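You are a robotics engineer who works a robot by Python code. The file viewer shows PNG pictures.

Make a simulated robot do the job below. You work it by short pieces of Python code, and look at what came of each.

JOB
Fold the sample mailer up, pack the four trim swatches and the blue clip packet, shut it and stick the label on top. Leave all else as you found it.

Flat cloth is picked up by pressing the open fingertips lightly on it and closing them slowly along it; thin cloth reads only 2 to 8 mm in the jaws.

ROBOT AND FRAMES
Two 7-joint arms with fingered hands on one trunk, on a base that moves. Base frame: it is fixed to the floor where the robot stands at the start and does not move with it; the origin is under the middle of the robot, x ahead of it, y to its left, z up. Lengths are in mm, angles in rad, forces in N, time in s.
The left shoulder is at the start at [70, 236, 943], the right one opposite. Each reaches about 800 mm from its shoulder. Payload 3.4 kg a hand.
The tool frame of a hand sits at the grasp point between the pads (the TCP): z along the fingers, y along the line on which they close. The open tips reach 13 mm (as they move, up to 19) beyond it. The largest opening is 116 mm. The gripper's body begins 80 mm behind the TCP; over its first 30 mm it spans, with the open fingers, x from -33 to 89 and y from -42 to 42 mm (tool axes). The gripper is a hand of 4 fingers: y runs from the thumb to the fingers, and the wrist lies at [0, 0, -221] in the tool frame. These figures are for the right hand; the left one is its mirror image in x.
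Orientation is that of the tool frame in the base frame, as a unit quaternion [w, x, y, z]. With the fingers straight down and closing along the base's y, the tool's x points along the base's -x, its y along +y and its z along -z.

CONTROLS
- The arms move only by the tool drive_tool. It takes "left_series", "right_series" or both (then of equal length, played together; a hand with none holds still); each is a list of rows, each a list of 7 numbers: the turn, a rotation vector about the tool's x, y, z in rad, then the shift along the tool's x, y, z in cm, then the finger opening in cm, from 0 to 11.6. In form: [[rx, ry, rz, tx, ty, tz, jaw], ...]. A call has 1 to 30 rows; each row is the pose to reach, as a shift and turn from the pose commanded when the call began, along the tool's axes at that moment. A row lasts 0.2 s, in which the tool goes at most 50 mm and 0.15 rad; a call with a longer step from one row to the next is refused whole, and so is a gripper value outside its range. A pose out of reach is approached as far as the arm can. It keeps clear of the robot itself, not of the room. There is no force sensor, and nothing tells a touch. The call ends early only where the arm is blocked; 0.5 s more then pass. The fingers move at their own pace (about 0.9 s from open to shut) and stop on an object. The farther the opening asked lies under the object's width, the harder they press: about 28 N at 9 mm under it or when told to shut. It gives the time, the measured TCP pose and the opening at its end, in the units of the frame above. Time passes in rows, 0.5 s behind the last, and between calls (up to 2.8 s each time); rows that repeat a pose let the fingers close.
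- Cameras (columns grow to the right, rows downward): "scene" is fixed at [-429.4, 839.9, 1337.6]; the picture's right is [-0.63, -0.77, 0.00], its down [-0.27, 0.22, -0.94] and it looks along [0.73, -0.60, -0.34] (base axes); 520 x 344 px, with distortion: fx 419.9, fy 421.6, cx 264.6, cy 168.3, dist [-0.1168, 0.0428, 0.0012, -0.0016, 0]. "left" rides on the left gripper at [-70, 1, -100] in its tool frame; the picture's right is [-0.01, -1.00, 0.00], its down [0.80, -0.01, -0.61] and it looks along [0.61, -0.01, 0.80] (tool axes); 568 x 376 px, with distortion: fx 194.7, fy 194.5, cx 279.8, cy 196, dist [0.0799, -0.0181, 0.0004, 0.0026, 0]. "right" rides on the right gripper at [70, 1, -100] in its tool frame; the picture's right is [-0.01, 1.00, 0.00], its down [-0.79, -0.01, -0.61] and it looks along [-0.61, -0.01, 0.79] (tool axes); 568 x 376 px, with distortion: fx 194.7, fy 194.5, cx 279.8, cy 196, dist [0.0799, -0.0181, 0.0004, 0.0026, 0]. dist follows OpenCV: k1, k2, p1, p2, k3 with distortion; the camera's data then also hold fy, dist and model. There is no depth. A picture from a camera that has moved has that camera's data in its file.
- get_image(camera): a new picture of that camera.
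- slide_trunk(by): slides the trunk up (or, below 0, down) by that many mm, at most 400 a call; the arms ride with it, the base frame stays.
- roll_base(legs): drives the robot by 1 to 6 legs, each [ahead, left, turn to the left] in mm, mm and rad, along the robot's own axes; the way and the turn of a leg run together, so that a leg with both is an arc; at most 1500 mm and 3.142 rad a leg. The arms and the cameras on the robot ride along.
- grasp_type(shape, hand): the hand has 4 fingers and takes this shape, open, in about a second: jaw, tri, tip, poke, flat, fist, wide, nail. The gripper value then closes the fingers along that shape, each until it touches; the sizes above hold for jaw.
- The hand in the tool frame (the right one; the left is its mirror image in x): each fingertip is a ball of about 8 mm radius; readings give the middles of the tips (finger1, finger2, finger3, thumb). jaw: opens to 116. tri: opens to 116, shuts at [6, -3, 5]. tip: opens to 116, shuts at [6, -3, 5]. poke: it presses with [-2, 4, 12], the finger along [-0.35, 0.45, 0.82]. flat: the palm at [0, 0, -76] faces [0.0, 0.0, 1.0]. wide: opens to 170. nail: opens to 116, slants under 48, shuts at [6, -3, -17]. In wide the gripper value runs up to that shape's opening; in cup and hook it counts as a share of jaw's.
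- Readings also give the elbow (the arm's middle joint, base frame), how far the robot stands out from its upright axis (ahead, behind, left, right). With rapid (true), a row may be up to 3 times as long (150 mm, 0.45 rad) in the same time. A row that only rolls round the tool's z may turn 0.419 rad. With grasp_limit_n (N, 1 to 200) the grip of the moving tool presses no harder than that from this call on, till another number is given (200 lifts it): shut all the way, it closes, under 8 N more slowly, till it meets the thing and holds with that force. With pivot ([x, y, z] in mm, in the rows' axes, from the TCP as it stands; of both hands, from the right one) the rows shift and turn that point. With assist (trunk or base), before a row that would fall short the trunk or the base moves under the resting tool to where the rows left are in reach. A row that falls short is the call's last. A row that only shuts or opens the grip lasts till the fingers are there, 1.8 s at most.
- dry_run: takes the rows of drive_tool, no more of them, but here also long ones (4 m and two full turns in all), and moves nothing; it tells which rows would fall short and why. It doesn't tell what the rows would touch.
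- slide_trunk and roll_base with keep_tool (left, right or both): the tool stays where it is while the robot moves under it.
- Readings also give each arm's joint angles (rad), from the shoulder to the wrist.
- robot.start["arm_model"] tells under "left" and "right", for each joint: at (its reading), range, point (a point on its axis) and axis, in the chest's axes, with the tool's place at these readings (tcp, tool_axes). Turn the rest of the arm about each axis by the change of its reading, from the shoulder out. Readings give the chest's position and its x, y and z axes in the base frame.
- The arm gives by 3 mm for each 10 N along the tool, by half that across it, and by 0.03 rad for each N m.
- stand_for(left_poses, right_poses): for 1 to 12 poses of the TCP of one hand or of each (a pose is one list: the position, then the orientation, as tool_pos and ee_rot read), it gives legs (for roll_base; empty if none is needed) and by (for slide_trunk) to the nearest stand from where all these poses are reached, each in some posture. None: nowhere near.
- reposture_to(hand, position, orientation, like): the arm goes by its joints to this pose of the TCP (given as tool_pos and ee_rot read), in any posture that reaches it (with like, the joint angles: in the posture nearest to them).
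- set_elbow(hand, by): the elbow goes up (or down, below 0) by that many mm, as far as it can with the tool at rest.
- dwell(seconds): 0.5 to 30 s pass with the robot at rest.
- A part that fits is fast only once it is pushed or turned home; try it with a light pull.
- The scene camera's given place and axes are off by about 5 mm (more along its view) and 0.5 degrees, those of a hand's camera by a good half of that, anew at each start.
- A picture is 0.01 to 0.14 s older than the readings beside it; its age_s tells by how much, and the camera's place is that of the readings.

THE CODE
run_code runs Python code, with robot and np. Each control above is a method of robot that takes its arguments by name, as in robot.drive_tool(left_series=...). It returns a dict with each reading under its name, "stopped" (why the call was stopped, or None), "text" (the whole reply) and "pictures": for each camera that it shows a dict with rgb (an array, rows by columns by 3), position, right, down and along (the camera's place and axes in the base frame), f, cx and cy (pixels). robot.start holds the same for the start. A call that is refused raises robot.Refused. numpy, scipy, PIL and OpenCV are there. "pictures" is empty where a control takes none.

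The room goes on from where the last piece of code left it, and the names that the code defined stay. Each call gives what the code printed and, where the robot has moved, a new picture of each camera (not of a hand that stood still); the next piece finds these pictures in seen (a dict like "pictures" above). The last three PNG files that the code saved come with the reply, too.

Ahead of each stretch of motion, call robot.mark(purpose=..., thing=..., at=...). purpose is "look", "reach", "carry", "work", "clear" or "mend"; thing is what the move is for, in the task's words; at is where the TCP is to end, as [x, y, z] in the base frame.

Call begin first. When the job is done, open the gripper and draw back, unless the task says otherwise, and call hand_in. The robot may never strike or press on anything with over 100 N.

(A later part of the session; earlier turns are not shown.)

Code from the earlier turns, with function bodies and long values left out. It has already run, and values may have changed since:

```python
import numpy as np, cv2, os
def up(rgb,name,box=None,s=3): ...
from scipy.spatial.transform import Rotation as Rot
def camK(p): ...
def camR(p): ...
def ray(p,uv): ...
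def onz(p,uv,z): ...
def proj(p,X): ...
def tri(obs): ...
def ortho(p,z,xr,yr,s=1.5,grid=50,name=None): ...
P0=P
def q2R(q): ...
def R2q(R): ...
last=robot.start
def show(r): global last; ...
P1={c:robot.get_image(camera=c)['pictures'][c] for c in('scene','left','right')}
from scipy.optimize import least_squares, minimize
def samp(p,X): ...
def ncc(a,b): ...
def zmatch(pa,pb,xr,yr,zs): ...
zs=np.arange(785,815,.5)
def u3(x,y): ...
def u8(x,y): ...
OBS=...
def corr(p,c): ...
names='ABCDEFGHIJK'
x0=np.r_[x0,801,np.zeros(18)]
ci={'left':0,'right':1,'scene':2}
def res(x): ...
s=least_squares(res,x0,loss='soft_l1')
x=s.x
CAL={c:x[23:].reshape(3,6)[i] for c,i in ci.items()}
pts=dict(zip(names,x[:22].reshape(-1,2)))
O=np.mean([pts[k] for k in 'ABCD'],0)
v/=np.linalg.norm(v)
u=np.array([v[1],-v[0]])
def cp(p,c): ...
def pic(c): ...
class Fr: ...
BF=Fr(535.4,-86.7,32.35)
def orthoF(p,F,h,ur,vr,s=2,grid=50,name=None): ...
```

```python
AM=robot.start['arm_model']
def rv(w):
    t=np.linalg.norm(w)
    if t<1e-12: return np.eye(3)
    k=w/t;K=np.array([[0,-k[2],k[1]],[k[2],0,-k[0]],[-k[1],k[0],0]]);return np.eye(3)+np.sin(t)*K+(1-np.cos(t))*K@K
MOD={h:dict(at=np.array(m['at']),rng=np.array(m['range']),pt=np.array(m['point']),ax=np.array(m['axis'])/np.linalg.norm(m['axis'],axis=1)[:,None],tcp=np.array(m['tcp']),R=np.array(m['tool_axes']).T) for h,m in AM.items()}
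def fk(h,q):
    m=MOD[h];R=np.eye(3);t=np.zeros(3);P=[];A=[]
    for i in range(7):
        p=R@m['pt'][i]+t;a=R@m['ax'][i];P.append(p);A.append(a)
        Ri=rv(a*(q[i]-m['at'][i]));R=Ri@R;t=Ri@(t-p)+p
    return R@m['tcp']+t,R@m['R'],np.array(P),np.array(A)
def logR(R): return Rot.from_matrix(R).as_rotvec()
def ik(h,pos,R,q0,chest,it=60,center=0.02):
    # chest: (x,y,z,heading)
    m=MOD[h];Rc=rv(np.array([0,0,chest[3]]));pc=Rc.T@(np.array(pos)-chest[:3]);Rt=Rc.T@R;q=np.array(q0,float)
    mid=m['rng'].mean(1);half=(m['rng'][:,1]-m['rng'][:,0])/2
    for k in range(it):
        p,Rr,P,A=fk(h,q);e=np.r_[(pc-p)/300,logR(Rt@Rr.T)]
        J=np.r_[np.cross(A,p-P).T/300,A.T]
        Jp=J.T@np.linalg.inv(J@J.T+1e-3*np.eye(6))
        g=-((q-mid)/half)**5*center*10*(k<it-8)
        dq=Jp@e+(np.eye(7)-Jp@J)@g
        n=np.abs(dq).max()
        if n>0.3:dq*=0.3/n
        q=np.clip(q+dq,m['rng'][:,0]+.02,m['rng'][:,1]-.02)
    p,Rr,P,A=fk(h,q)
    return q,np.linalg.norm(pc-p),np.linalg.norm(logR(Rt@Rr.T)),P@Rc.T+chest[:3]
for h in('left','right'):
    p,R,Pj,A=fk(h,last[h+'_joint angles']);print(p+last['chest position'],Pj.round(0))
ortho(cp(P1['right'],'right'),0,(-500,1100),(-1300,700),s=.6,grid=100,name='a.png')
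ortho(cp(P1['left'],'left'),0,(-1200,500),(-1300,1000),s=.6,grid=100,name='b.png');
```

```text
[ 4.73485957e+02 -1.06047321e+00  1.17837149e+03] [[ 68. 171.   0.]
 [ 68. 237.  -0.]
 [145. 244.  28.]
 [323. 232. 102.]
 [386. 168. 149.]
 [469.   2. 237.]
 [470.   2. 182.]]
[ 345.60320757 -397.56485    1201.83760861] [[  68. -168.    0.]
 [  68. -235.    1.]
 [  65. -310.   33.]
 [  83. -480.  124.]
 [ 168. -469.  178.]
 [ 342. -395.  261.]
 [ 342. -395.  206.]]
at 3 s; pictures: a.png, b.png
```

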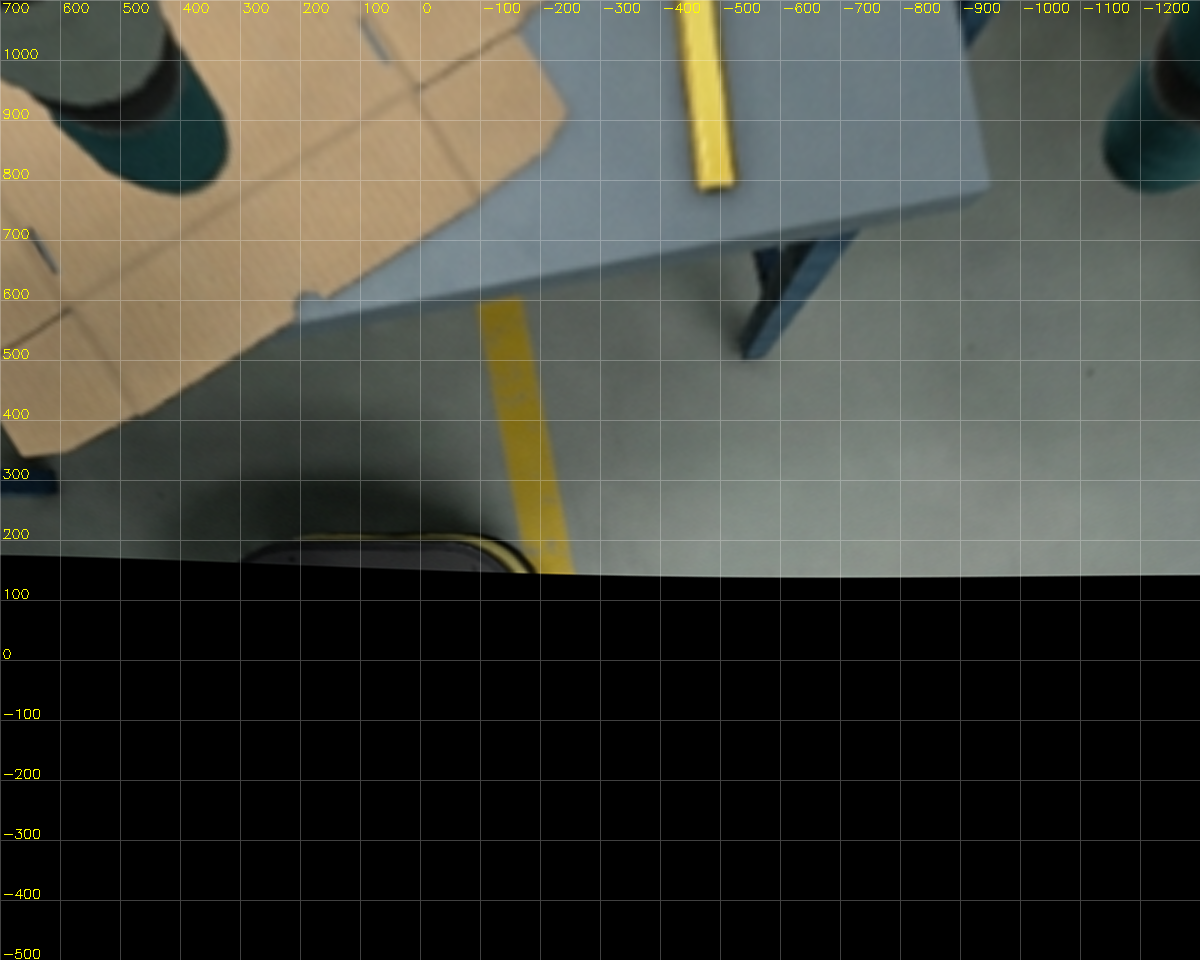

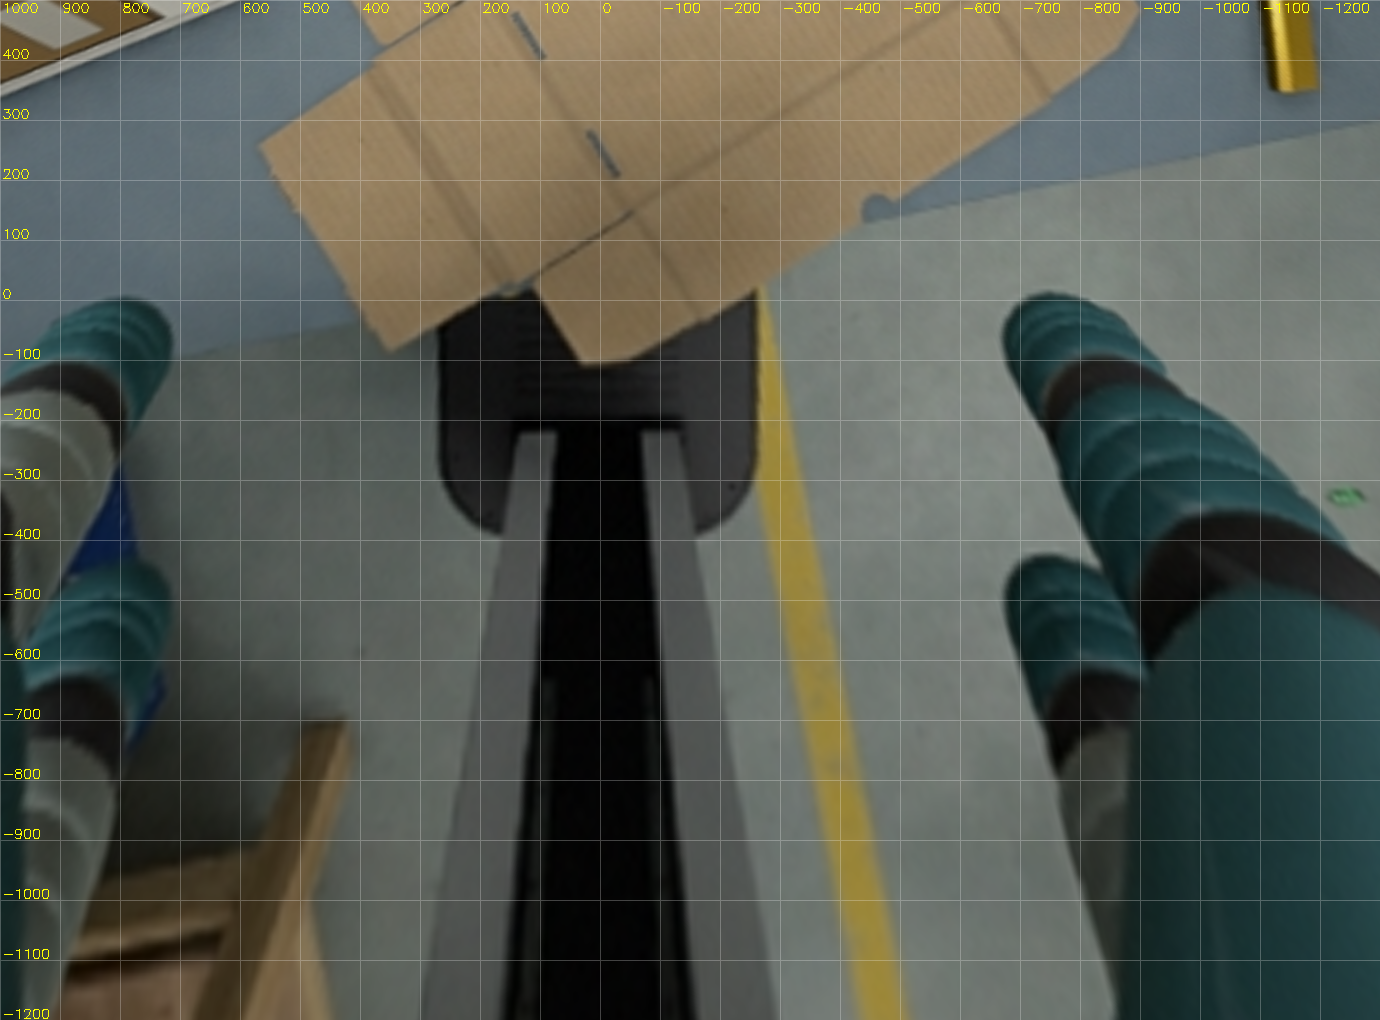

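```python
def ori(h,yaw,pitch,roll=0,F=None):
    # fingers point along yaw (deg, in frame F), pitch deg below level; roll 0: camera on top; roll>0 turns camera about fingers
    F=F or BF
    y,p=np.radians([yaw,pitch]);z=np.array([np.cos(y)*np.cos(p),np.sin(y)*np.cos(p),-np.sin(p)])
    c=np.array([np.cos(y)*np.sin(p),np.sin(y)*np.sin(p),np.cos(p)]);c=rv(z*np.radians(roll))@c
    x=c if h=='right' else -c
    return F.R@np.c_[x,np.cross(z,x),z]
tests=[('left',(-150,95,-12),(-35,40,0)),('left',(-150,95,-12),(-35,40,-90)),('left',(-40,95,50),(-35,40,0)),('left',(170,150,10),(-80,35,0)),('left',(-65,285,-10),(-50,35,0)),('left',(0,130,130),(-90,45,0)),('left',(0,100,40),(90,70,0)),('left',(0,40,10),(0,90,180)),('left',(260,170,10),(-80,40,0)),
('right',(10,-30,13),(0,90,180)),('right',(10,-30,13),(0,90,90)),('right',(10,-30,13),(90,60,0)),('right',(0,-300,10),(90,35,0)),('right',(170,-150,10),(80,35,0)),('right',(0,60,13),(90,55,0))]
for D,zc in[(440,1162),(440,1240),(400,1240),(480,1162)]:
    ch=np.r_[BF.w([-D,0,0])[:2],zc,np.radians(BF.a)];print(D,zc)
    for h,p,o in tests:
        best=None
        for q7 in(-2,0,2):
            q0=np.array([.6,.7,0,1.5,1.5,-1.,q7]);q,e,a,Pj=ik(h,BF.w(p),ori(h,*o),q0,ch)
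            sc=e+a*300+np.abs((q-MOD[h]['rng'].mean(1))/(np.diff(MOD[h]['rng'])[:,0]/2)).max()
            if best is None or sc<best[0]:best=(sc,q,e,a,Pj)
        _,q,e,a,Pj=best;print('  ',h,p,o,q.round(1),round(e),round(a,2),'elb',BF.l(Pj[3]).round(0))
```

```text
440 1162
   left (-150, 95, -12) (-35, 40, 0) [-0.8  0.6 -0.4  2.5  0.  -0.6  1.6] 0 0.0 elb [-529.  373.  180.]
   left (-150, 95, -12) (-35, 40, -90) [-0.1  1.1 -1.2  2.5 -0.5 -0.8 -2. ] 0 0.0 elb [-368.  473.  219.]
   left (-40, 95, 50) (-35, 40, 0) [-0.4  0.3 -0.3  2.4  0.3 -1.1  1.4] 0 0.0 elb [-442.  320.  107.]
   left (170, 150, 10) (-80, 35, 0) [ 0.8  0.3 -0.5  0.7  1.6 -1.3 -0. ] 0 0.0 elb [-158.  315.  206.]
   left (-65, 285, -10) (-50, 35, 0) [-0.5  0.4  0.4  2.   1.4 -1.2  0.3] 0 0.0 elb [-476.  345.  129.]
   left (0, 130, 130) (-90, 45, 0) [ 0.6  0.9 -0.6  1.9  1.7 -1.3  0.6] 0 0.0 elb [-252.  448.  230.]
   left (0, 100, 40) (90, 70, 0) [ 1.5  0.3 -1.9  1.6  1.4 -1.6 -1.8] 0 0.0 elb [-104.  296.  340.]
   left (0, 40, 10) (0, 90, 180) [ 1.2  0.4 -1.6  1.6  1.3 -1.5 -0.3] 0 0.0 elb [-123.  316.  274.]
   left (260, 170, 10) (-80, 40, 0) [ 1.   0.2 -0.3  0.4  1.2 -1.4 -0.1] 66 0.05 elb [-126.  284.  247.]
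   right (10, -30, 13) (0, 90, 180) [ 1.2  0.4 -1.6  1.6  1.3 -1.5 -0.4] 0 0.0 elb [-119. -303.  277.]
   right (10, -30, 13) (0, 90, 90) [ 1.3  0.4 -1.6  1.6  1.3 -1.4 -1.9] 0 0.0 elb [-117. -303.  284.]
   right (10, -30, 13) (90, 60, 0) [ 0.8  0.6 -1.   1.7  1.3 -1.2  0.9] 0 0.0 elb [-196. -366.  196.]
   right (0, -300, 10) (90, 35, 0) [ 0.3  0.9 -0.3  1.3  1.9 -1.5 -0.2] 0 0.0 elb [-296. -446.  202.]
   right (170, -150, 10) (80, 35, 0) [ 0.8  0.3 -0.5  0.6  1.6 -1.3 -0. ] 0 0.0 elb [-158. -313.  207.]
   right (0, 60, 13) (90, 55, 0) [ 0.8  0.4 -1.1  1.6  1.2 -1.2  1. ] 0 0.0 elb [-181. -312.  179.]
440 1240
   left (-150, 95, -12) (-35, 40, 0) [-0.8  0.5 -0.4  2.2  0.1 -0.4  1.5] 0 0.0 elb [-526.  351.  240.]
   left (-150, 95, -12) (-35, 40, -90) [-0.1  1.  -1.2  2.2 -0.6 -0.6 -1.9] 0 0.0 elb [-380.  451.  264.]
   left (-40, 95, 50) (-35, 40, 0) [-0.4  0.5 -0.4  2.2  0.3 -0.8  1.6] 0 0.0 elb [-432.  362.  200.]
   left (170, 150, 10) (-80, 35, 0) [ 1.   0.2 -0.4  0.2  1.5 -1.3 -0.4] 20 0.01 elb [-135.  274.  304.]
   left (-65, 285, -10) (-50, 35, 0) [-0.5  0.3  0.3  1.7  1.4 -1.1  0.1] 0 0.0 elb [-462.  337.  198.]
   left (0, 130, 130) (-90, 45, 0) [ 0.4  0.9 -0.6  1.8  1.6 -1.3  0.5] 0 0.0 elb [-268.  432.  274.]
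   left (0, 100, 40) (90, 70, 0) [ 1.3  0.3 -1.8  1.5  1.2 -1.6 -1.9] 0 0.0 elb [-115.  286.  353.]
   left (0, 40, 10) (0, 90, 180) [ 1.   0.3 -1.5  1.5  1.  -1.4 -0.4] 0 0.0 elb [-149.  300.  290.]
   left (260, 170, 10) (-80, 40, 0) [ 0.9  0.2 -0.3  0.4  1.2 -1.3 -0.2] 97 0.07 elb [-137.  276.  301.]
   right (10, -30, 13) (0, 90, 180) [ 1.   0.3 -1.5  1.4  1.  -1.4 -0.5] 0 0.0 elb [-144. -286.  294.]
   right (10, -30, 13) (0, 90, 90) [ 1.1  0.3 -1.5  1.4  1.1 -1.4 -2. ] 0 0.0 elb [-136. -287.  308.]
   right (10, -30, 13) (90, 60, 0) [ 0.6  0.5 -1.   1.5  1.1 -1.2  0.7] 0 0.0 elb [-218. -341.  237.]
   right (0, -300, 10) (90, 35, 0) [ 0.4  0.7 -0.4  1.   1.8 -1.5 -0.4] 0 0.0 elb [-273. -412.  254.]
   right (170, -150, 10) (80, 35, 0) [ 1.   0.2 -0.4  0.2  1.5 -1.3 -0.4] 21 0.01 elb [-135. -273.  305.]
   right (0, 60, 13) (90, 55, 0) [ 0.6  0.3 -1.   1.4  1.1 -1.1  0.8] 0 0.0 elb [-206. -290.  227.]
400 1240
   left (-150, 95, -12) (-35, 40, 0) [-0.9  0.4 -0.4  2.2  0.  -0.3  1.5] 0 0.0 elb [-517.  344.  264.]
   left (-150, 95, -12) (-35, 40, -90) [-0.3  1.  -1.1  2.2 -0.8 -0.7 -1.9] 0 0.0 elb [-364.  453.  270.]
   left (-40, 95, 50) (-35, 40, 0) [-0.5  0.6 -0.4  2.3  0.2 -0.7  1.6] 0 0.0 elb [-425.  371.  216.]
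   left (170, 150, 10) (-80, 35, 0) [ 0.7  0.3 -0.4  0.6  1.5 -1.3 -0.2] 0 0.0 elb [-144.  310.  252.]
   left (-65, 285, -10) (-50, 35, 0) [-0.6  0.3  0.4  1.8  1.4 -1.2  0. ] 0 0.0 elb [-454.  317.  205.]
   left (0, 130, 130) (-90, 45, 0) [ 0.3  0.9 -0.5  2.   1.6 -1.2  0.5] 0 0.0 elb [-259.  448.  277.]
   left (0, 100, 40) (90, 70, 0) [ 1.3  0.3 -1.8  1.6  1.2 -1.6 -1.7] 0 0.0 elb [-77. 299. 355.]
   left (0, 40, 10) (0, 90, 180) [ 0.9  0.4 -1.5  1.6  1.  -1.4 -0.3] 0 0.0 elb [-117.  316.  286.]
   left (260, 170, 10) (-80, 40, 0) [ 0.9  0.2 -0.3  0.5  1.3 -1.3 -0.1] 57 0.04 elb [-111.  288.  283.]
   right (10, -30, 13) (0, 90, 180) [ 1.   0.4 -1.5  1.6  1.  -1.4 -0.3] 0 0.0 elb [-112. -304.  290.]
   right (10, -30, 13) (0, 90, 90) [ 1.   0.4 -1.6  1.6  1.1 -1.4 -1.9] 0 0.0 elb [-104. -305.  302.]
   right (10, -30, 13) (90, 60, 0) [ 0.5  0.6 -1.   1.7  1.1 -1.2  0.8] 0 0.0 elb [-202. -358.  230.]
   right (0, -300, 10) (90, 35, 0) [ 0.1  0.8 -0.3  1.2  1.8 -1.5 -0.3] 0 0.0 elb [-278. -429.  252.]
   right (170, -150, 10) (80, 35, 0) [ 0.7  0.3 -0.4  0.6  1.5 -1.3 -0.2] 0 0.0 elb [-143. -307.  253.]
   right (0, 60, 13) (90, 55, 0) [ 0.5  0.3 -1.   1.6  1.  -1.1  0.9] 0 0.0 elb [-189. -306.  215.]
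480 1162
   left (-150, 95, -12) (-35, 40, 0) [-0.6  0.6 -0.4  2.4  0.1 -0.7  1.7] 0 0.0 elb [-524.  385.  156.]
   left (-150, 95, -12) (-35, 40, -90) [ 0.1  1.1 -1.2  2.4 -0.3 -0.8 -2.1] 0 0.0 elb [-382.  470.  216.]
   left (-40, 95, 50) (-35, 40, 0) [-0.2  0.3 -0.3  2.3  0.4 -1.1  1.4] 0 0.0 elb [-442.  314.   98.]
   left (170, 150, 10) (-80, 35, 0) [ 1.2  0.2 -0.3  0.1  1.3 -1.3 -0.3] 23 0.01 elb [-153.  272.  276.]
   left (-65, 285, -10) (-50, 35, 0) [-0.4  0.5  0.3  1.9  1.4 -1.2  0.4] 0 0.0 elb [-481.  366.  127.]
   left (0, 130, 130) (-90, 45, 0) [ 0.8  0.9 -0.7  1.7  1.7 -1.3  0.6] 0 0.0 elb [-263.  430.  232.]
   left (0, 100, 40) (90, 70, 0) [ 1.5  0.3 -1.8  1.4  1.4 -1.6 -2. ] 0 0.0 elb [-142.  280.  333.]
   left (0, 40, 10) (0, 90, 180) [ 1.2  0.3 -1.5  1.4  1.3 -1.5 -0.5] 0 0.0 elb [-158.  297.  274.]
   left (260, 170, 10) (-80, 40, 0) [ 1.2  0.2 -0.5  0.2  1.5 -1.3 -0.1] 86 0.09 elb [-153.  270.  275.]
   right (10, -30, 13) (0, 90, 180) [ 1.2  0.3 -1.5  1.4  1.3 -1.5 -0.5] 0 0.0 elb [-155. -283.  276.]
   right (10, -30, 13) (0, 90, 90) [ 1.3  0.3 -1.6  1.4  1.3 -1.4 -2. ] 0 0.0 elb [-153. -283.  284.]
   right (10, -30, 13) (90, 60, 0) [ 0.8  0.5 -1.   1.5  1.3 -1.3  0.8] 0 0.0 elb [-216. -345.  203.]
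   right (0, -300, 10) (90, 35, 0) [ 0.5  0.8 -0.5  1.   1.9 -1.6 -0.2] 0 0.0 elb [-292. -427.  205.]
   right (170, -150, 10) (80, 35, 0) [ 1.2  0.2 -0.3  0.1  1.3 -1.3 -0.3] 23 0.01 elb [-153. -270.  277.]
   right (0, 60, 13) (90, 55, 0) [ 0.8  0.3 -1.1  1.4  1.2 -1.2  0.8] 0 0.0 elb [-204. -294.  191.]
at 3 s; pictures: none, as the robot has not moved
```

```python
def base_now():
    return np.array(last['robot x, y, heading'],float)
def leg_to(x,y,th):
    b=base_now();d=th-b[2];dl=rv(np.array([0,0,-b[2]]))[:2,:2]@(np.array([x,y])-b[:2])
    k=1 if abs(d)<1e-6 else 2*np.sin(d/2)/d
    a=rv(np.array([0,0,-d/2]))[:2,:2]@dl/k
    return [float(a[0]),float(a[1]),float(d)]
t=BF.w([-440,10,0]);L=leg_to(t[0],t[1],np.radians(BF.a));print(t,L)
robot.mark(purpose='reach',thing='sample mailer',at=[560,-60,1175])
r=robot.roll_base(legs=[L]);show(r);print(r['robot x, y, heading'],r['chest position'])
P2={c:pic(c) for c in('scene','left','right')}
orthoF(P2['left'],BF,0,(-250,150),(-350,350),s=1.8,name='a.png')
up(P2['right']['rgb'],'r.png',s=3)
```

```text
[ 158.33921378 -313.6915494   802.        ] [66.72387845090799, -349.61475495070397, 0.5646140130201657]
t 6.6 stopped None
left [560.8, -59.7, 1176.7] [-0.001, -0.275, 0.961, 0.001] gap 115.9 jaw q [1.918, 0.082, -1.267, 1.096, 1.749, -2.014, 2.679] elb [310.5, 56.2, 1265.1]
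right [663.7, -464.6, 1200.3] [-0.001, -0.275, 0.961, -0.001] gap 115.9 jaw q [0.084, 1.988, 0.471, 1.768, 2.136, -1.983, -1.169] elb [483.9, -671.0, 1285.8]
[158.6, -314.7, 0.556] [159.7, -309.6, 1162.4]
at 7 s; pictures: scene, right, left, a.png, r.png
```

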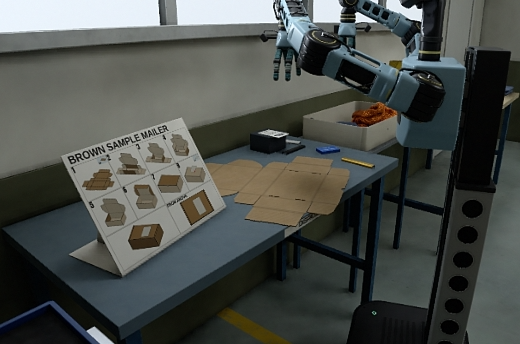

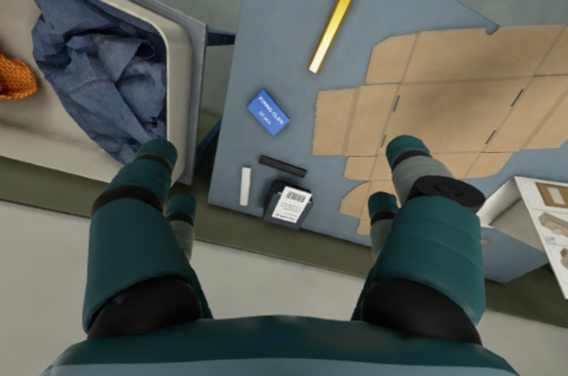

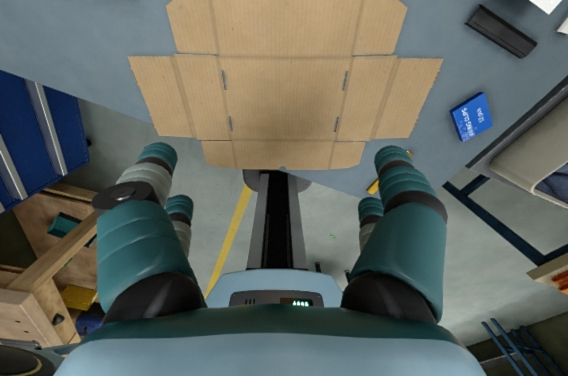

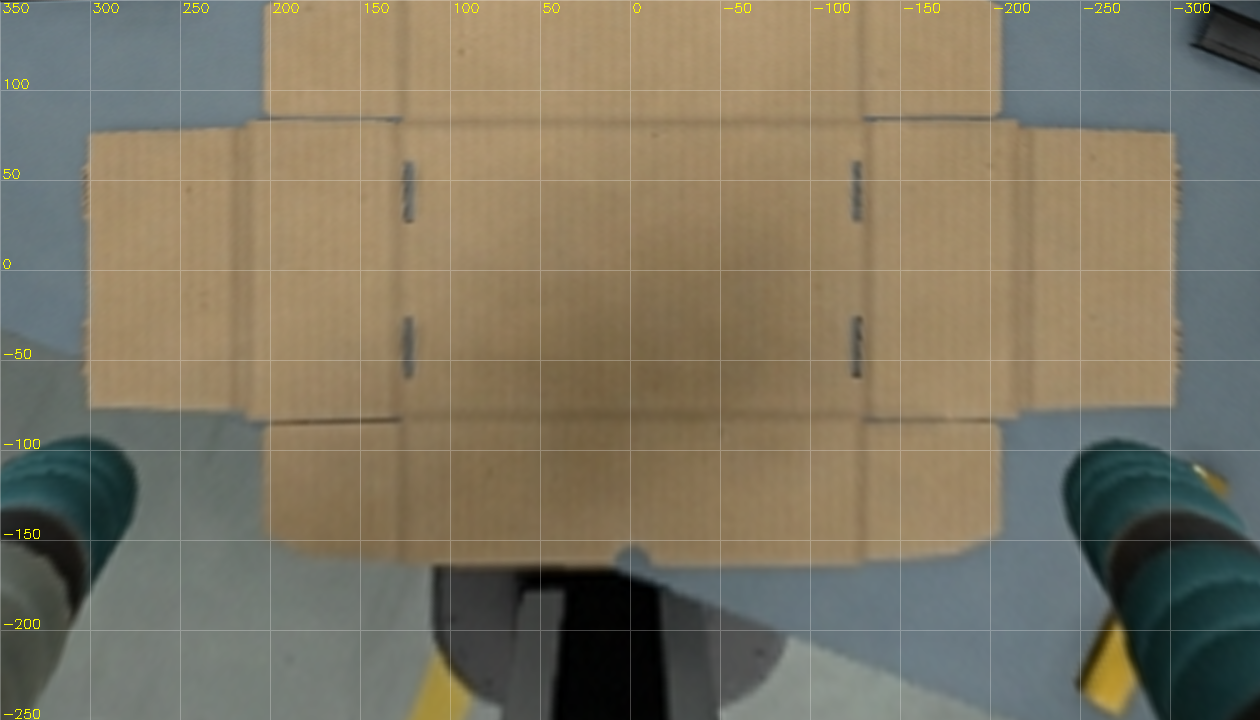

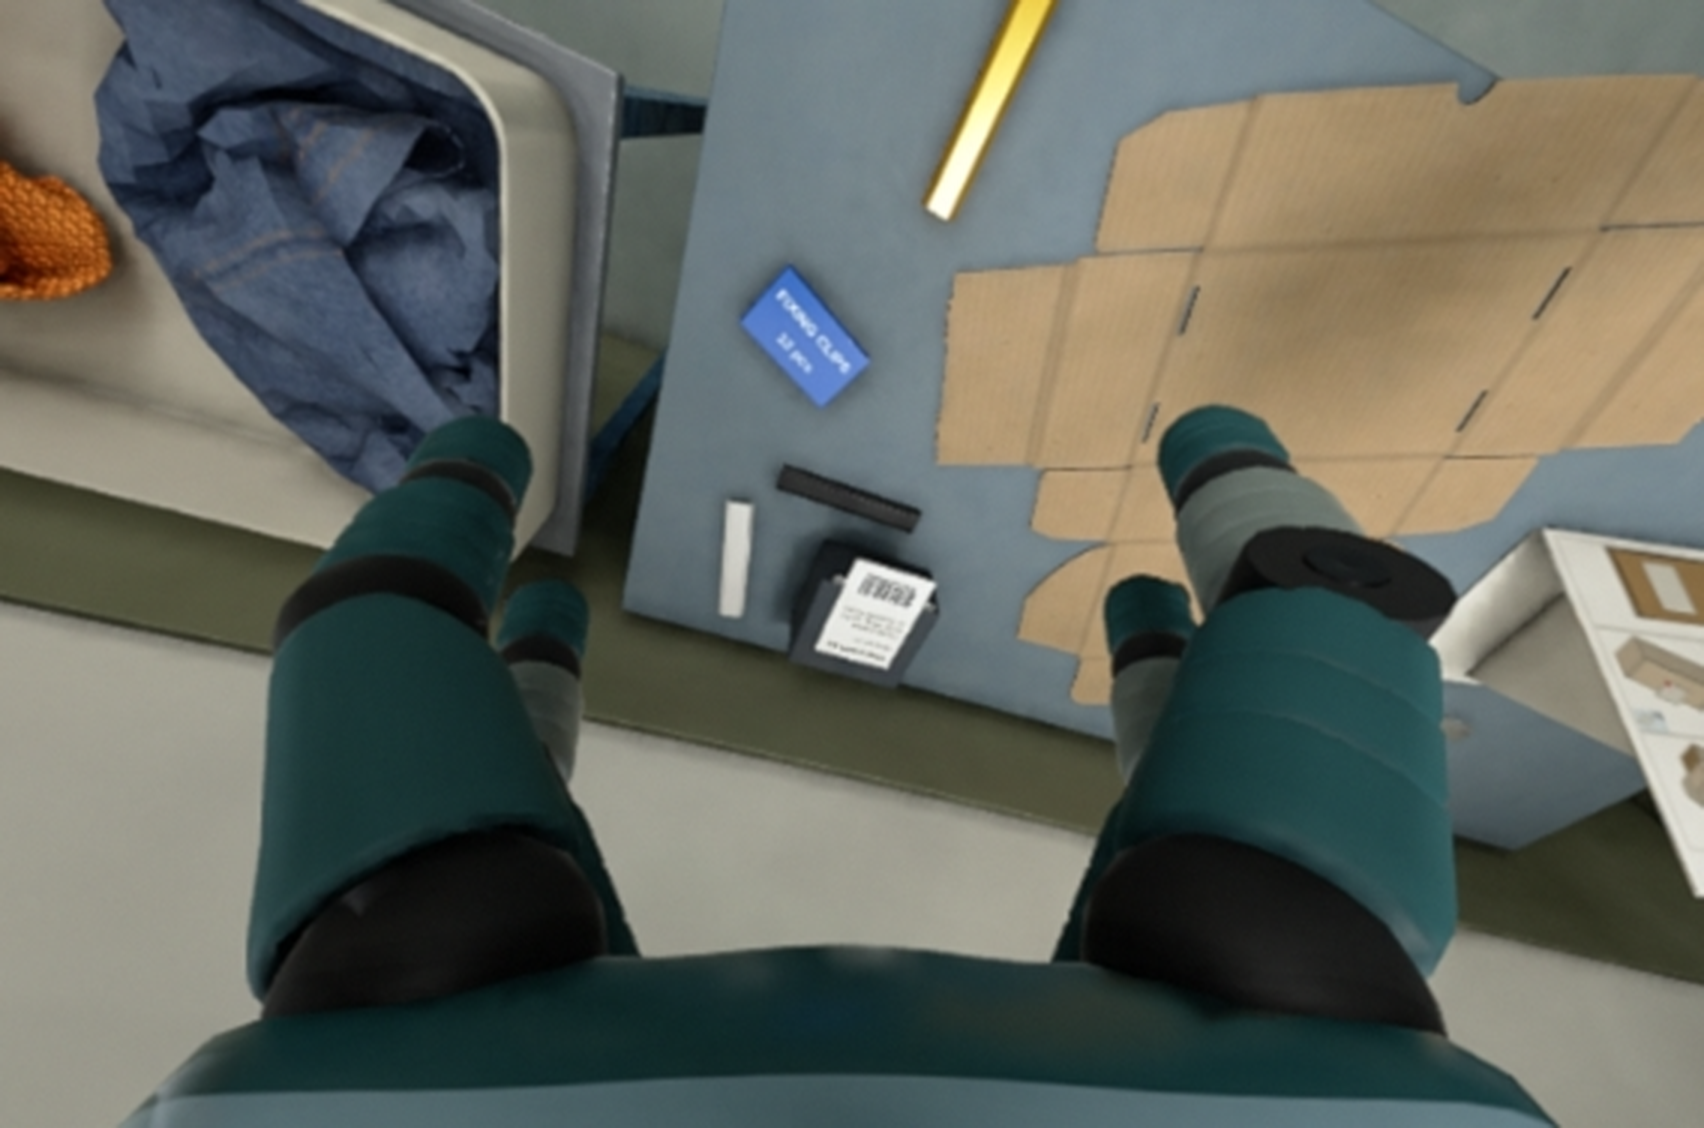

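```python
from scipy.interpolate import PchipInterpolator
from scipy.spatial.transform import Slerp
CMD={};JAW={'left':116,'right':116}
def meas(h,r=None):
    r=r or last; return np.array(r[h+'_tool_pos'],float),q2R(np.array(r[h+'_ee_rot'])/np.linalg.norm(r[h+'_ee_rot']))
def sync(*hs):
    for h in hs or('left','right'): CMD[h]=meas(h)
def dense(h,wps,v,w):
    # wps: (pos,R[,jaw[,speed]]) ; jaw holds from the start of the leg that leads to it
    Ps=[CMD[h][0]];Rs=[CMD[h][1]];Js=[JAW[h]];T=[0]
    for k in wps:
        p=np.array(k[0],float) if k[0] is not None else Ps[-1];R=k[1] if len(k)>1 and k[1] is not None else Rs[-1]
        j=k[2] if len(k)>2 and k[2] is not None else Js[-1];vv=k[3] if len(k)>3 else v
        T.append(T[-1]+max(np.linalg.norm(p-Ps[-1])/vv,np.linalg.norm(logR(Rs[-1].T@R))/w,0.05));Ps.append(p);Rs.append(R);Js.append(j)
    T=np.array(T);fp=PchipInterpolator(T,np.array(Ps)) if len(T)>2 else (lambda t:np.array(Ps[0])+np.outer(t/T[-1],Ps[1]-Ps[0]))
    return T,fp,Slerp(T,Rot.from_matrix(Rs)),Js
def plan(left=None,right=None,v=35,w=.12,n=None,ease=True):
    D={h:dense(h,x,v,w) for h,x in(('left',left),('right',right)) if x}
    N=n or int(np.ceil(max(d[0][-1] for d in D.values())+(1 if ease else 0)))
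    while True:
        if ease and N>=4:
            vel=np.ones(N);vel[0]=vel[-1]=.5
        else: vel=np.ones(N)
        s=np.cumsum(vel)/vel.sum();out={};ok=True
        for h,(T,fp,fr,Js) in D.items():
            t=np.minimum(s*T[-1],T[-1]);p=fp(t);R=fr(t).as_matrix();j=[Js[min(np.searchsorted(T,x-1e-9),len(Js)-1)] for x in t]
            out[h]=list(zip(p,R,j));pp=[CMD[h]]+out[h]
            for a,b in zip(pp,pp[1:]):
                if np.linalg.norm(a[0]-b[0])>48 or np.linalg.norm(logR(a[1].T@b[1]))>.145: ok=False
        if ok: return out
        N+=1
def rows(h,seq):
    p0,R0=CMD[h]
    return [[*map(float,logR(R0.T@R)),*map(float,R0.T@(p-p0)/10),float(j)/10] for p,R,j in seq]
def dry(pl):
    N=len(next(iter(pl.values())));idx=np.unique(np.linspace(0,N-1,min(N,30)).round().astype(int))
    r=robot.dry_run(**{h+'_series':rows(h,[s[i] for i in idx]) for h,s in pl.items()});print('rows',N,r['text'])
def run(pl,**kw):
    global last
    N=len(next(iter(pl.values())))
    for i in range(0,N,30):
        r=robot.drive_tool(**{h+'_series':rows(h,s[i:i+30]) for h,s in pl.items()},**kw);last=r
        for h,s in pl.items():
            p,R,j=s[i:i+30][-1];CMD[h]=(p,R);JAW[h]=j
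        if r['stopped']: print('STOPPED',r['stopped'],r['text']);break
    rep();return r
def rep():
    print('t',last['time_s'])
    for h in('left','right'):
        p,R=meas(h);print(h,'F',BF.l(p).round(1),'err',((p-CMD[h][0])@BF.R).round(1),'rot',(logR(R@CMD[h][1].T)@BF.R).round(3),'gap',last[h+'_finger_gap'],'q',np.round(last[h+'_joint angles'],2),'elb',BF.l(last[h+'_elbow']).round(0))
def mark(purpose,thing,at): robot.mark(purpose=purpose,thing=thing,at=[round(float(x)) for x in at])
sync()
W=lambda *p:BF.w(p)
RH=ori('right',0,90,90)
pl=plan(left=[(W(-90,130,250),ori('left',-35,70),0),(W(-175,135,70),ori('left',-45,45),0),(W(-190,125,5),ori('left',-45,40),0)],
        right=[(W(-20,-200,230),ori('right',0,90,135),50),(W(30,-35,90),RH,50),(W(35,-20,24),RH,50)],v=40)
dry(pl)
```

```text
rows 16 left hand would fall short: row 8, 9, 10, 11, 12, 13, 14, 15, 16 (row 8: joint 4 at its end (1 is at the shoulder); short by 7.0 mm and 0.017 rad; the last pose is in reach with the trunk moved by 50.0 mm; with assist the robot looks for a place from which the rows are in reach)
right hand would fall short: row 11, 12, 13, 14, 15, 16 (row 11: joint 1, 2 at its end (1 is at the shoulder); short by 9.0 mm and 0.035 rad; another posture of the arm reaches the last pose; with assist the robot looks for a place from which the rows are in reach)
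left fingertips at the last pose, as now bent (base frame): [[337.0, -23.0, 818.0], [313.0, -18.0, 789.0], [284.0, -147.0, 789.0], [308.0, -152.0, 818.0]]
right fingertips at the last pose, as now bent (base frame): [[527.0, -136.0, 822.0], [507.0, -104.0, 822.0], [618.0, -33.0, 822.0], [639.0, -65.0, 822.0]]
at 7 s; pictures: scene
```

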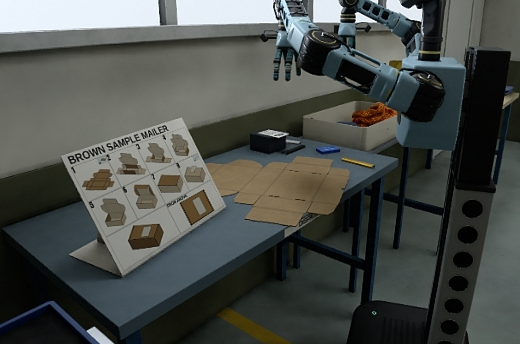

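```python
mark('reach','sample mailer front wall',W(-190,125,5))
last=robot.slide_trunk(by=50);sync()
pl=plan(left=[(W(-50,150,230),ori('left',-40,55),0),(W(-160,150,70),ori('left',-45,35),0),(W(-190,125,0),ori('left',-45,30),0)],v=42)
dry(pl)
```

```text
rows 16 left hand would fall short: row 9, 10, 11, 12, 13, 14, 15, 16 (row 9: joint 4 at its end (1 is at the shoulder); short by 32.0 mm and 0.087 rad; another posture of the arm reaches the last pose; with assist the robot looks for a place from which the rows are in reach)
left fingertips at the last pose, as now bent (base frame): [[335.0, -21.0, 816.0], [316.0, -17.0, 783.0], [288.0, -145.0, 784.0], [306.0, -150.0, 817.0]]
at 8 s; pictures: scene, right, left
```

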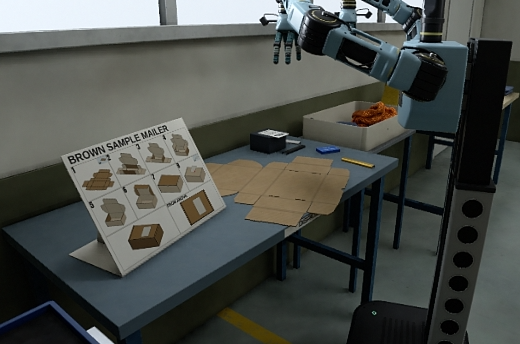

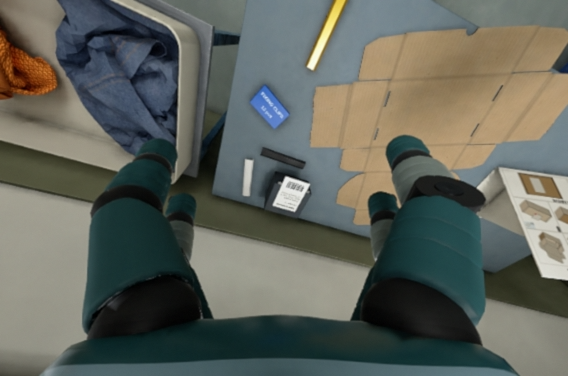

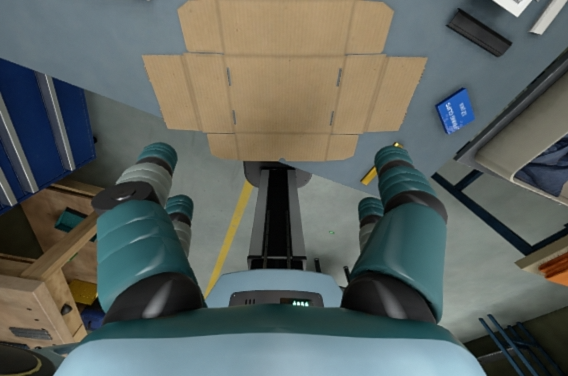

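```python
def dry(pl):
    N=len(next(iter(pl.values())));idx=np.unique(np.linspace(0,N-1,min(N,30)).round().astype(int))
    r=robot.dry_run(**{h+'_series':rows(h,[s[i] for i in idx]) for h,s in pl.items()})
    t='\n'.join(l for l in r['text'].split('\n') if 'fingertips' not in l);print('rows',N,t)
    return 'fall short' not in t.replace('would not fall short','')
pl=plan(left=[(W(-10,130,230),ori('left',-35,60),0),(W(-105,185,70),ori('left',-45,35),0),(W(-178,150,22),ori('left',-45,27),0),(W(-192,128,-2),ori('left',-45,27),0)],v=42)
if dry(pl):
    run(pl)
```

```text
rows 16 left hand would fall short: row 9, 10, 11, 12, 13, 14, 15, 16 (row 9: joint 4 at its end (1 is at the shoulder); short by 7.0 mm and 0.017 rad; another posture of the arm reaches the last pose; with assist the robot looks for a place from which the rows are in reach)
at 8 s; pictures: scene
```

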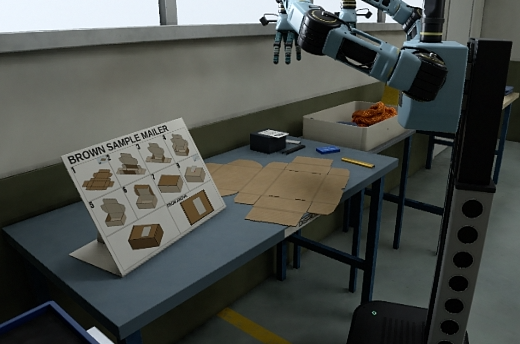

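```python
def chest():
    a=np.array(last['chest axes'])[0];return np.r_[last['chest position'],np.arctan2(a[1],a[0])]
def sim(pl,step=1,q0=None,ch=None):
    for h,s in pl.items():
        q=np.array(last[h+'_joint angles']) if q0 is None else q0
        for i,(p,R,j) in enumerate(s):
            q,e,a,Pj=ik(h,p,R,q,chest() if ch is None else ch,it=25)
            if i%step==0 or i==len(s)-1: print(h,i,BF.l(p).round(0),q.round(2),round(e),round(a,2),'d',np.linalg.norm(Pj[5]-Pj[1]).round(),'elb',BF.l(Pj[3]).round(0))
sim(pl)
```

```text
left 0 [ 35.  19. 411.] [ 2.12  0.18 -1.63  1.22  2.04 -1.77  2.6 ] 0 0.0 d 506.0 elb [-132.  268.  552.]
left 1 [ 34.  40. 386.] [ 2.14  0.33 -1.69  1.46  2.02 -1.62  2.56] 0 0.0 d 469.0 elb [-139.  308.  550.]
left 2 [ 32.  60. 359.] [ 2.1   0.48 -1.69  1.66  1.92 -1.53  2.53] 0 0.0 d 432.0 elb [-143.  346.  536.]
left 3 [ 27.  80. 331.] [ 2.02  0.62 -1.66  1.85  1.79 -1.45  2.51] 0 0.0 d 393.0 elb [-150.  382.  512.]
left 4 [ 19.  97. 302.] [ 1.91  0.76 -1.61  2.03  1.64 -1.39  2.47] 0 0.0 d 355.0 elb [-160.  414.  482.]
left 5 [  9. 113. 273.] [ 1.77  0.9  -1.55  2.18  1.48 -1.34  2.41] 0 0.0 d 319.0 elb [-177.  443.  448.]
left 6 [ -4. 125. 243.] [ 1.58  1.04 -1.48  2.32  1.32 -1.27  2.33] 0 0.0 d 285.0 elb [-201.  467.  414.]
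left 7 [-19. 136. 212.] [ 1.36  1.18 -1.4   2.44  1.14 -1.16  2.27] 0 0.0 d 254.0 elb [-235.  488.  386.]
left 8 [-38. 147. 177.] [ 1.09  1.33 -1.34  2.49  0.93 -0.97  2.24] 18 0.04 d 240.0 elb [-280.  506.  373.]
left 9 [-59. 160. 141.] [ 0.82  1.48 -1.32  2.49  0.66 -0.71  2.26] 37 0.08 d 240.0 elb [-321.  517.  378.]
left 10 [-80. 172. 107.] [ 0.58  1.56 -1.34  2.49  0.24 -0.45  2.45] 20 0.04 d 240.0 elb [-342.  520.  387.]
left 11 [-100.  182.   77.] [ 0.46  1.58 -1.43  2.45 -0.49 -0.3   2.98] 0 0.02 d 252.0 elb [-350.  521.  388.]
left 12 [-126.  184.   54.] [ 0.26  1.56 -1.4   2.38 -1.14 -0.36  2.98] 1 0.53 d 269.0 elb [-352.  520.  379.]
left 13 [-162.  165.   35.] [-0.02  1.46 -1.3   2.34 -1.4  -0.49  2.98] 0 0.63 d 280.0 elb [-358.  516.  352.]
left 14 [-184.  140.   12.] [-0.22  1.31 -1.19  2.25 -1.5  -0.52  2.98] 0 0.59 d 301.0 elb [-375.  504.  313.]
left 15 [-192.  128.   -2.] [-0.34  1.22 -1.08  2.2  -1.53 -0.48  2.98] 0 0.55 d 313.0 elb [-392.  495.  293.]
at 8 s; pictures: none, as the robot has not moved
```

```python
def jpath(h,q1,n=10):
    q0=np.array(last[h+'_joint angles']);ch=chest();Rc=rv(np.array([0,0,ch[3]]))
    for s in np.linspace(0,1,n+1):
        p,R,Pj,A=fk(h,q0+(q1-q0)*s);print(round(s,2),'tcp',BF.l(Rc@p+ch[:3]).round(0),'wr',BF.l(Rc@Pj[5]+ch[:3]).round(0),'elb',BF.l(Rc@Pj[3]+ch[:3]).round(0))
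pL=W(-185,140,60);RL=ori('left',-45,27)
qL,e,a,Pj=ik('left',pL,RL,[-.7,.4,-.1,2.2,.5,-.7,1.3],chest(),center=0.002);print(qL.round(2),e,a);jpath('left',qL)
pR=W(35,-30,90)
qR,e,a,Pj=ik('right',pR,RH,[1.1,0.4,-1.6,1.6,1.2,-1.4,-1.9],chest(),center=0.01);print(qR.round(2),e,a);jpath('right',qR)
```

```text
[-1.13  0.88 -0.08  2.44  0.79 -0.03  1.  ] 22.637501245781287 0.05747434412802779
0.0 tcp [ 33.   8. 425.] wr [ 33.   9. 647.] elb [-111.  241.  511.]
0.1 tcp [ 49. -18. 340.] wr [ 67.  34. 554.] elb [-93. 263. 432.]
0.2 tcp [ 52. -37. 266.] wr [ 78.  65. 461.] elb [-100.  287.  353.]
0.3 tcp [ 49. -43. 203.] wr [ 69.  99. 372.] elb [-132.  310.  281.]
0.4 tcp [ 41. -33. 147.] wr [ 39. 136. 291.] elb [-184.  333.  223.]
0.5 tcp [25. -7. 98.] wr [ -9. 172. 223.] elb [-249.  356.  186.]
0.6 tcp [-0. 30. 58.] wr [-69. 206. 174.] elb [-320.  378.  172.]
0.7 tcp [-36.  72.  32.] wr [-135.  236.  144.] elb [-389.  400.  182.]
0.8 tcp [-79. 109.  26.] wr [-201.  258.  135.] elb [-447.  420.  212.]
0.9 tcp [-123.  133.   39.] wr [-260.  273.  143.] elb [-490.  439.  256.]
1.0 tcp [-166.  140.   72.] wr [-311.  279.  164.] elb [-513.  456.  308.]
[ 1.36  0.35 -1.61  1.51  1.38 -1.45 -1.98] 2.9673135796061134e-13 4.1309967328662365e-16
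0.0 tcp [ -96. -387.  449.] wr [ -97. -387.  670.] elb [-356. -470.  534.]
0.1 tcp [ -84. -417.  402.] wr [ -89. -447.  621.] elb [-360. -488.  490.]
0.2 tcp [ -67. -425.  346.] wr [ -72. -482.  561.] elb [-353. -497.  444.]
0.3 tcp [ -45. -410.  289.] wr [ -46. -488.  497.] elb [-335. -498.  401.]
0.4 tcp [ -20. -373.  237.] wr [ -13. -465.  438.] elb [-308. -489.  364.]
0.5 tcp [   3. -317.  193.] wr [  22. -416.  391.] elb [-273. -471.  336.]
0.6 tcp [  21. -252.  160.] wr [  51. -347.  357.] elb [-235. -446.  318.]
0.7 tcp [  30. -183.  135.] wr [  68. -266.  337.] elb [-197. -415.  312.]
0.8 tcp [  33. -120.  117.] wr [  71. -180.  327.] elb [-161. -378.  317.]
0.9 tcp [ 33. -67. 102.] wr [ 58. -99. 320.] elb [-131. -337.  332.]
1.0 tcp [ 35. -30.  90.] wr [ 35. -30. 312.] elb [-110. -295.  354.]
at 8 s; pictures: none, as the robot has not moved
```

```python
pL=W(-85,175,85);RL=ori('left',-42,32)
qL,e,a,Pj=ik('left',pL,RL,[-.2,.3,-.1,2.2,.8,-1.,1.0],chest(),center=0.002);print(qL.round(2),e,a);jpath('left',qL)
TIPS=lambda g:np.array([[19,g/2+8,5],[-19,g/2+8,5],[-19,-g/2-8,5],[19,-g/2-8,5]])
def touch(R,c,n,g=0,F=None):
    # TCP so that the tip that leads against normal n (frame F; n points from the panel to the hand) has its middle at c (frame F)
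    F=F or BF;T=TIPS(g)@R.T@F.R;d=T@n;wt=np.exp(-(d-d.min())/3);off=(T*wt[:,None]).sum(0)/wt.sum();off=off+n*(d.min()-off@n)
    return F.w(np.array(c)-off)
def front(th,r=66,v=92,yaw=-42,pitch=27,gap=10):
    t=np.radians(th);e=np.array([-np.cos(t),0,np.sin(t)]);n=np.array([-np.sin(t),0,-np.cos(t)]);R=ori('left',yaw,pitch)
    return touch(R,np.array([-82,v,-1])+e*r+n*gap,n),R
sv=CMD['left'];CMD['left']=(pL,RL)
pl=plan(left=[(W(-165,165,25),ori('left',-42,27),0),(W(-200,140,-25),ori('left',-42,27),0),front(-14,v=100)]+[front(t,v=100-t/4) for t in range(0,121,15)],v=25)
sim(pl,1,qL);CMD['left']=sv
```

```text
[-0.79  0.39  0.14  2.43  1.   -0.79  0.79] 1.530555893832145e-13 1.1623185453480371e-15
0.0 tcp [ 33.   8. 425.] wr [ 33.   9. 647.] elb [-111.  241.  511.]
0.1 tcp [ 27. -26. 358.] wr [ 50.  16. 574.] elb [-94. 250. 442.]
0.2 tcp [ 14. -54. 308.] wr [ 56.  33. 507.] elb [-95. 260. 372.]
0.3 tcp [  2. -72. 271.] wr [ 54.  58. 443.] elb [-114.  271.  304.]
0.4 tcp [ -4. -75. 243.] wr [ 41.  91. 382.] elb [-151.  282.  243.]
0.5 tcp [ -4. -63. 216.] wr [ 18. 128. 325.] elb [-202.  294.  194.]
0.6 tcp [ -4. -34. 185.] wr [-16. 169. 274.] elb [-264.  306.  161.]
0.7 tcp [ -9.  10. 152.] wr [-62. 209. 233.] elb [-333.  318.  146.]
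0.8 tcp [-24.  64. 119.] wr [-115.  246.  207.] elb [-402.  330.  150.]
0.9 tcp [-51. 121.  95.] wr [-171.  277.  197.] elb [-468.  342.  172.]
1.0 tcp [-85. 175.  85.] wr [-225.  301.  202.] elb [-525.  354.  212.]
left 0 [-96. 176.  79.] [-0.84  0.33  0.15  2.43  1.05 -0.79  0.69] 0 0.0 d 257.0 elb [-538.  340.  216.]
left 1 [-118.  175.   66.] [-0.93  0.26  0.17  2.41  1.15 -0.76  0.51] 0 0.0 d 262.0 elb [-560.  322.  229.]
left 2 [-137.  173.   51.] [-1.    0.18  0.17  2.37  1.25 -0.74  0.32] 0 0.0 d 271.0 elb [-575.  303.  239.]
left 3 [-154.  169.   36.] [-1.04  0.13  0.16  2.33  1.35 -0.73  0.14] 0 0.0 d 283.0 elb [-585.  289.  248.]
left 4 [-169.  163.   20.] [-1.07  0.11  0.13  2.27  1.44 -0.7  -0.01] 0 0.0 d 297.0 elb [-590.  283.  254.]
left 5 [-186.  151.   -0.] [-1.09  0.13  0.08  2.2   1.52 -0.63 -0.14] 0 0.0 d 313.0 elb [-593.  286.  259.]
left 6 [-198.  141.  -19.] [-1.09  0.16  0.02  2.13  1.61 -0.56 -0.25] 0 0.0 d 330.0 elb [-592.  294.  259.]
left 7 [-194.  137.  -30.] [-1.05  0.22 -0.03  2.09  1.66 -0.5  -0.28] 0 0.0 d 341.0 elb [-583.  307.  251.]
left 8 [-167.  121.  -39.] [-0.92  0.35 -0.17  2.04  1.61 -0.34 -0.14] 0 0.0 d 352.0 elb [-553.  338.  229.]
left 9 [-151.  111.  -42.] [-0.81  0.5  -0.31  2.02  1.59 -0.18 -0.01] 0 0.0 d 357.0 elb [-522.  371.  220.]
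left 10 [-159.  106.  -19.] [-0.84  0.59 -0.35  2.12  1.21 -0.1   0.42] 0 0.0 d 334.0 elb [-521.  392.  234.]
left 11 [-159.   98.    4.] [-0.91  0.51 -0.29  2.21  0.99 -0.19  0.58] 0 0.0 d 312.0 elb [-539.  374.  237.]
left 12 [-150.   92.   24.] [-0.91  0.47 -0.27  2.28  0.8  -0.27  0.75] 0 0.0 d 294.0 elb [-543.  365.  235.]
left 13 [-133.   87.   40.] [-0.86  0.46 -0.28  2.32  0.66 -0.35  0.92] 0 0.0 d 284.0 elb [-535.  363.  225.]
left 14 [-111.   82.   49.] [-0.76  0.47 -0.3   2.32  0.56 -0.41  1.06] 0 0.0 d 283.0 elb [-516.  364.  211.]
left 15 [-90.  75.  58.] [-0.66  0.48 -0.34  2.31  0.49 -0.47  1.18] 0 0.0 d 286.0 elb [-495.  365.  197.]
left 16 [-71.  67.  69.] [-0.56  0.48 -0.37  2.31  0.43 -0.53  1.28] 0 0.0 d 286.0 elb [-474.  364.  185.]
left 17 [-62.  63.  77.] [-0.5   0.49 -0.4   2.32  0.39 -0.56  1.35] 0 0.0 d 286.0 elb [-461.  367.  180.]
at 8 s; pictures: none, as the robot has not moved
```

```python
def repo(h,p,R,like):
    global last
    last=robot.reposture_to(hand=h,position=[float(x) for x in p],orientation=R2q(R),like=[float(x) for x in like])
    if last['stopped']: print('STOPPED',last['stopped'])
    CMD[h]=(np.array(p,float),R);rep()
mark('reach','sample mailer front wall',pL);repo('left',pL,RL,qL)
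mark('reach','sample mailer base, to hold it down',pR);repo('right',pR,RH,qR)
```

```text
t 12.7
left F [-84.2 176.1  84.1] err [ 0.8  1.1 -0.9] rot [ 0.    -0.003 -0.   ] gap 115.9 q [-0.79  0.39  0.13  2.42  1.   -0.78  0.8 ] elb [-524.  356.  212.]
right F [ -95.  -386.3  447.5] err [-0.3  1.2 -0.1] rot [0. 0. 0.] gap 115.9 q [ 0.08  1.99  0.47  1.76  2.13 -1.98 -1.17] elb [-356. -471.  534.]
t 16.4
left F [-84.6 176.3  85.3] err [0.4 1.3 0.3] rot [-0.001 -0.002 -0.001] gap 115.9 q [-0.79  0.4   0.13  2.43  1.   -0.78  0.8 ] elb [-524.  356.  212.]
right F [ 34.8 -29.9  90.8] err [-0.2  0.1  0.8] rot [-0.001  0.002  0.003] gap 115.9 q [ 1.34  0.36 -1.58  1.52  1.36 -1.47 -1.98] elb [-113. -297.  349.]
at 16 s; pictures: scene, right, left
```

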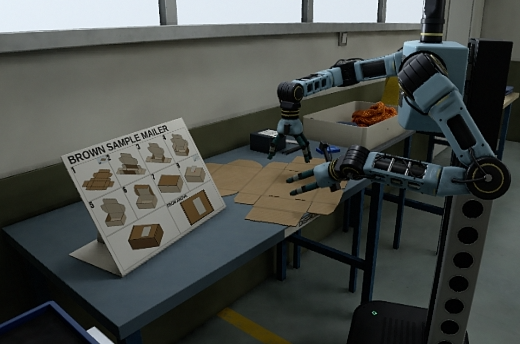

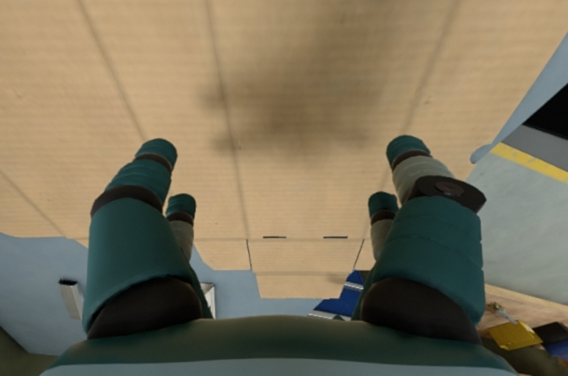

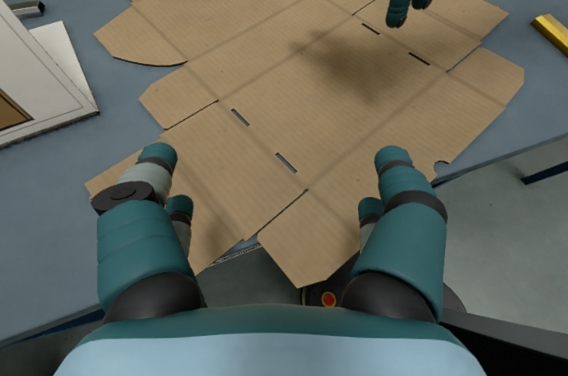

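```python
sync()
pl=plan(left=[(W(-165,165,30),ori('left',-42,33),0),(W(-198,138,-22),ori('left',-40,36),0)],
        right=[(W(35,-22,28),RH,50,20),(W(35,-22,10),RH,50,5)],v=25)
if dry(pl):
    mark('reach','sample mailer base and front wall',W(35,-22,10));run(pl)
    print(last['right_fingertips'],last['left_fingertips'])
```

```text
rows 8 every row is in reach
t 18.6
left F [-194.8  135.8  -12.7] err [ 3.2 -2.2  9.3] rot [ 0.039 -0.061 -0.016] gap 72.5 q [-1.1   0.31 -0.12  2.26  1.   -0.34  0.35] elb [-588.  330.  268.]
right F [ 35.3 -22.4  16.2] err [ 0.3 -0.4  6.2] rot [ 0.006  0.01  -0.004] gap 49.0 q [ 1.21  0.28 -1.63  1.35  1.27 -1.35 -2.04] elb [-119. -272.  314.]
[[19.5, 32.1, 3.6], [-18.8, 31.9, 4.1], [-19.1, -32.6, 5.2], [19.0, -33.1, 4.8]] [[-19.5, 62.1, 1.3], [19.2, 52.0, 5.2], [18.8, -41.8, 5.0], [-19.2, -37.5, 5.1]]
at 19 s; pictures: scene, right, left
```

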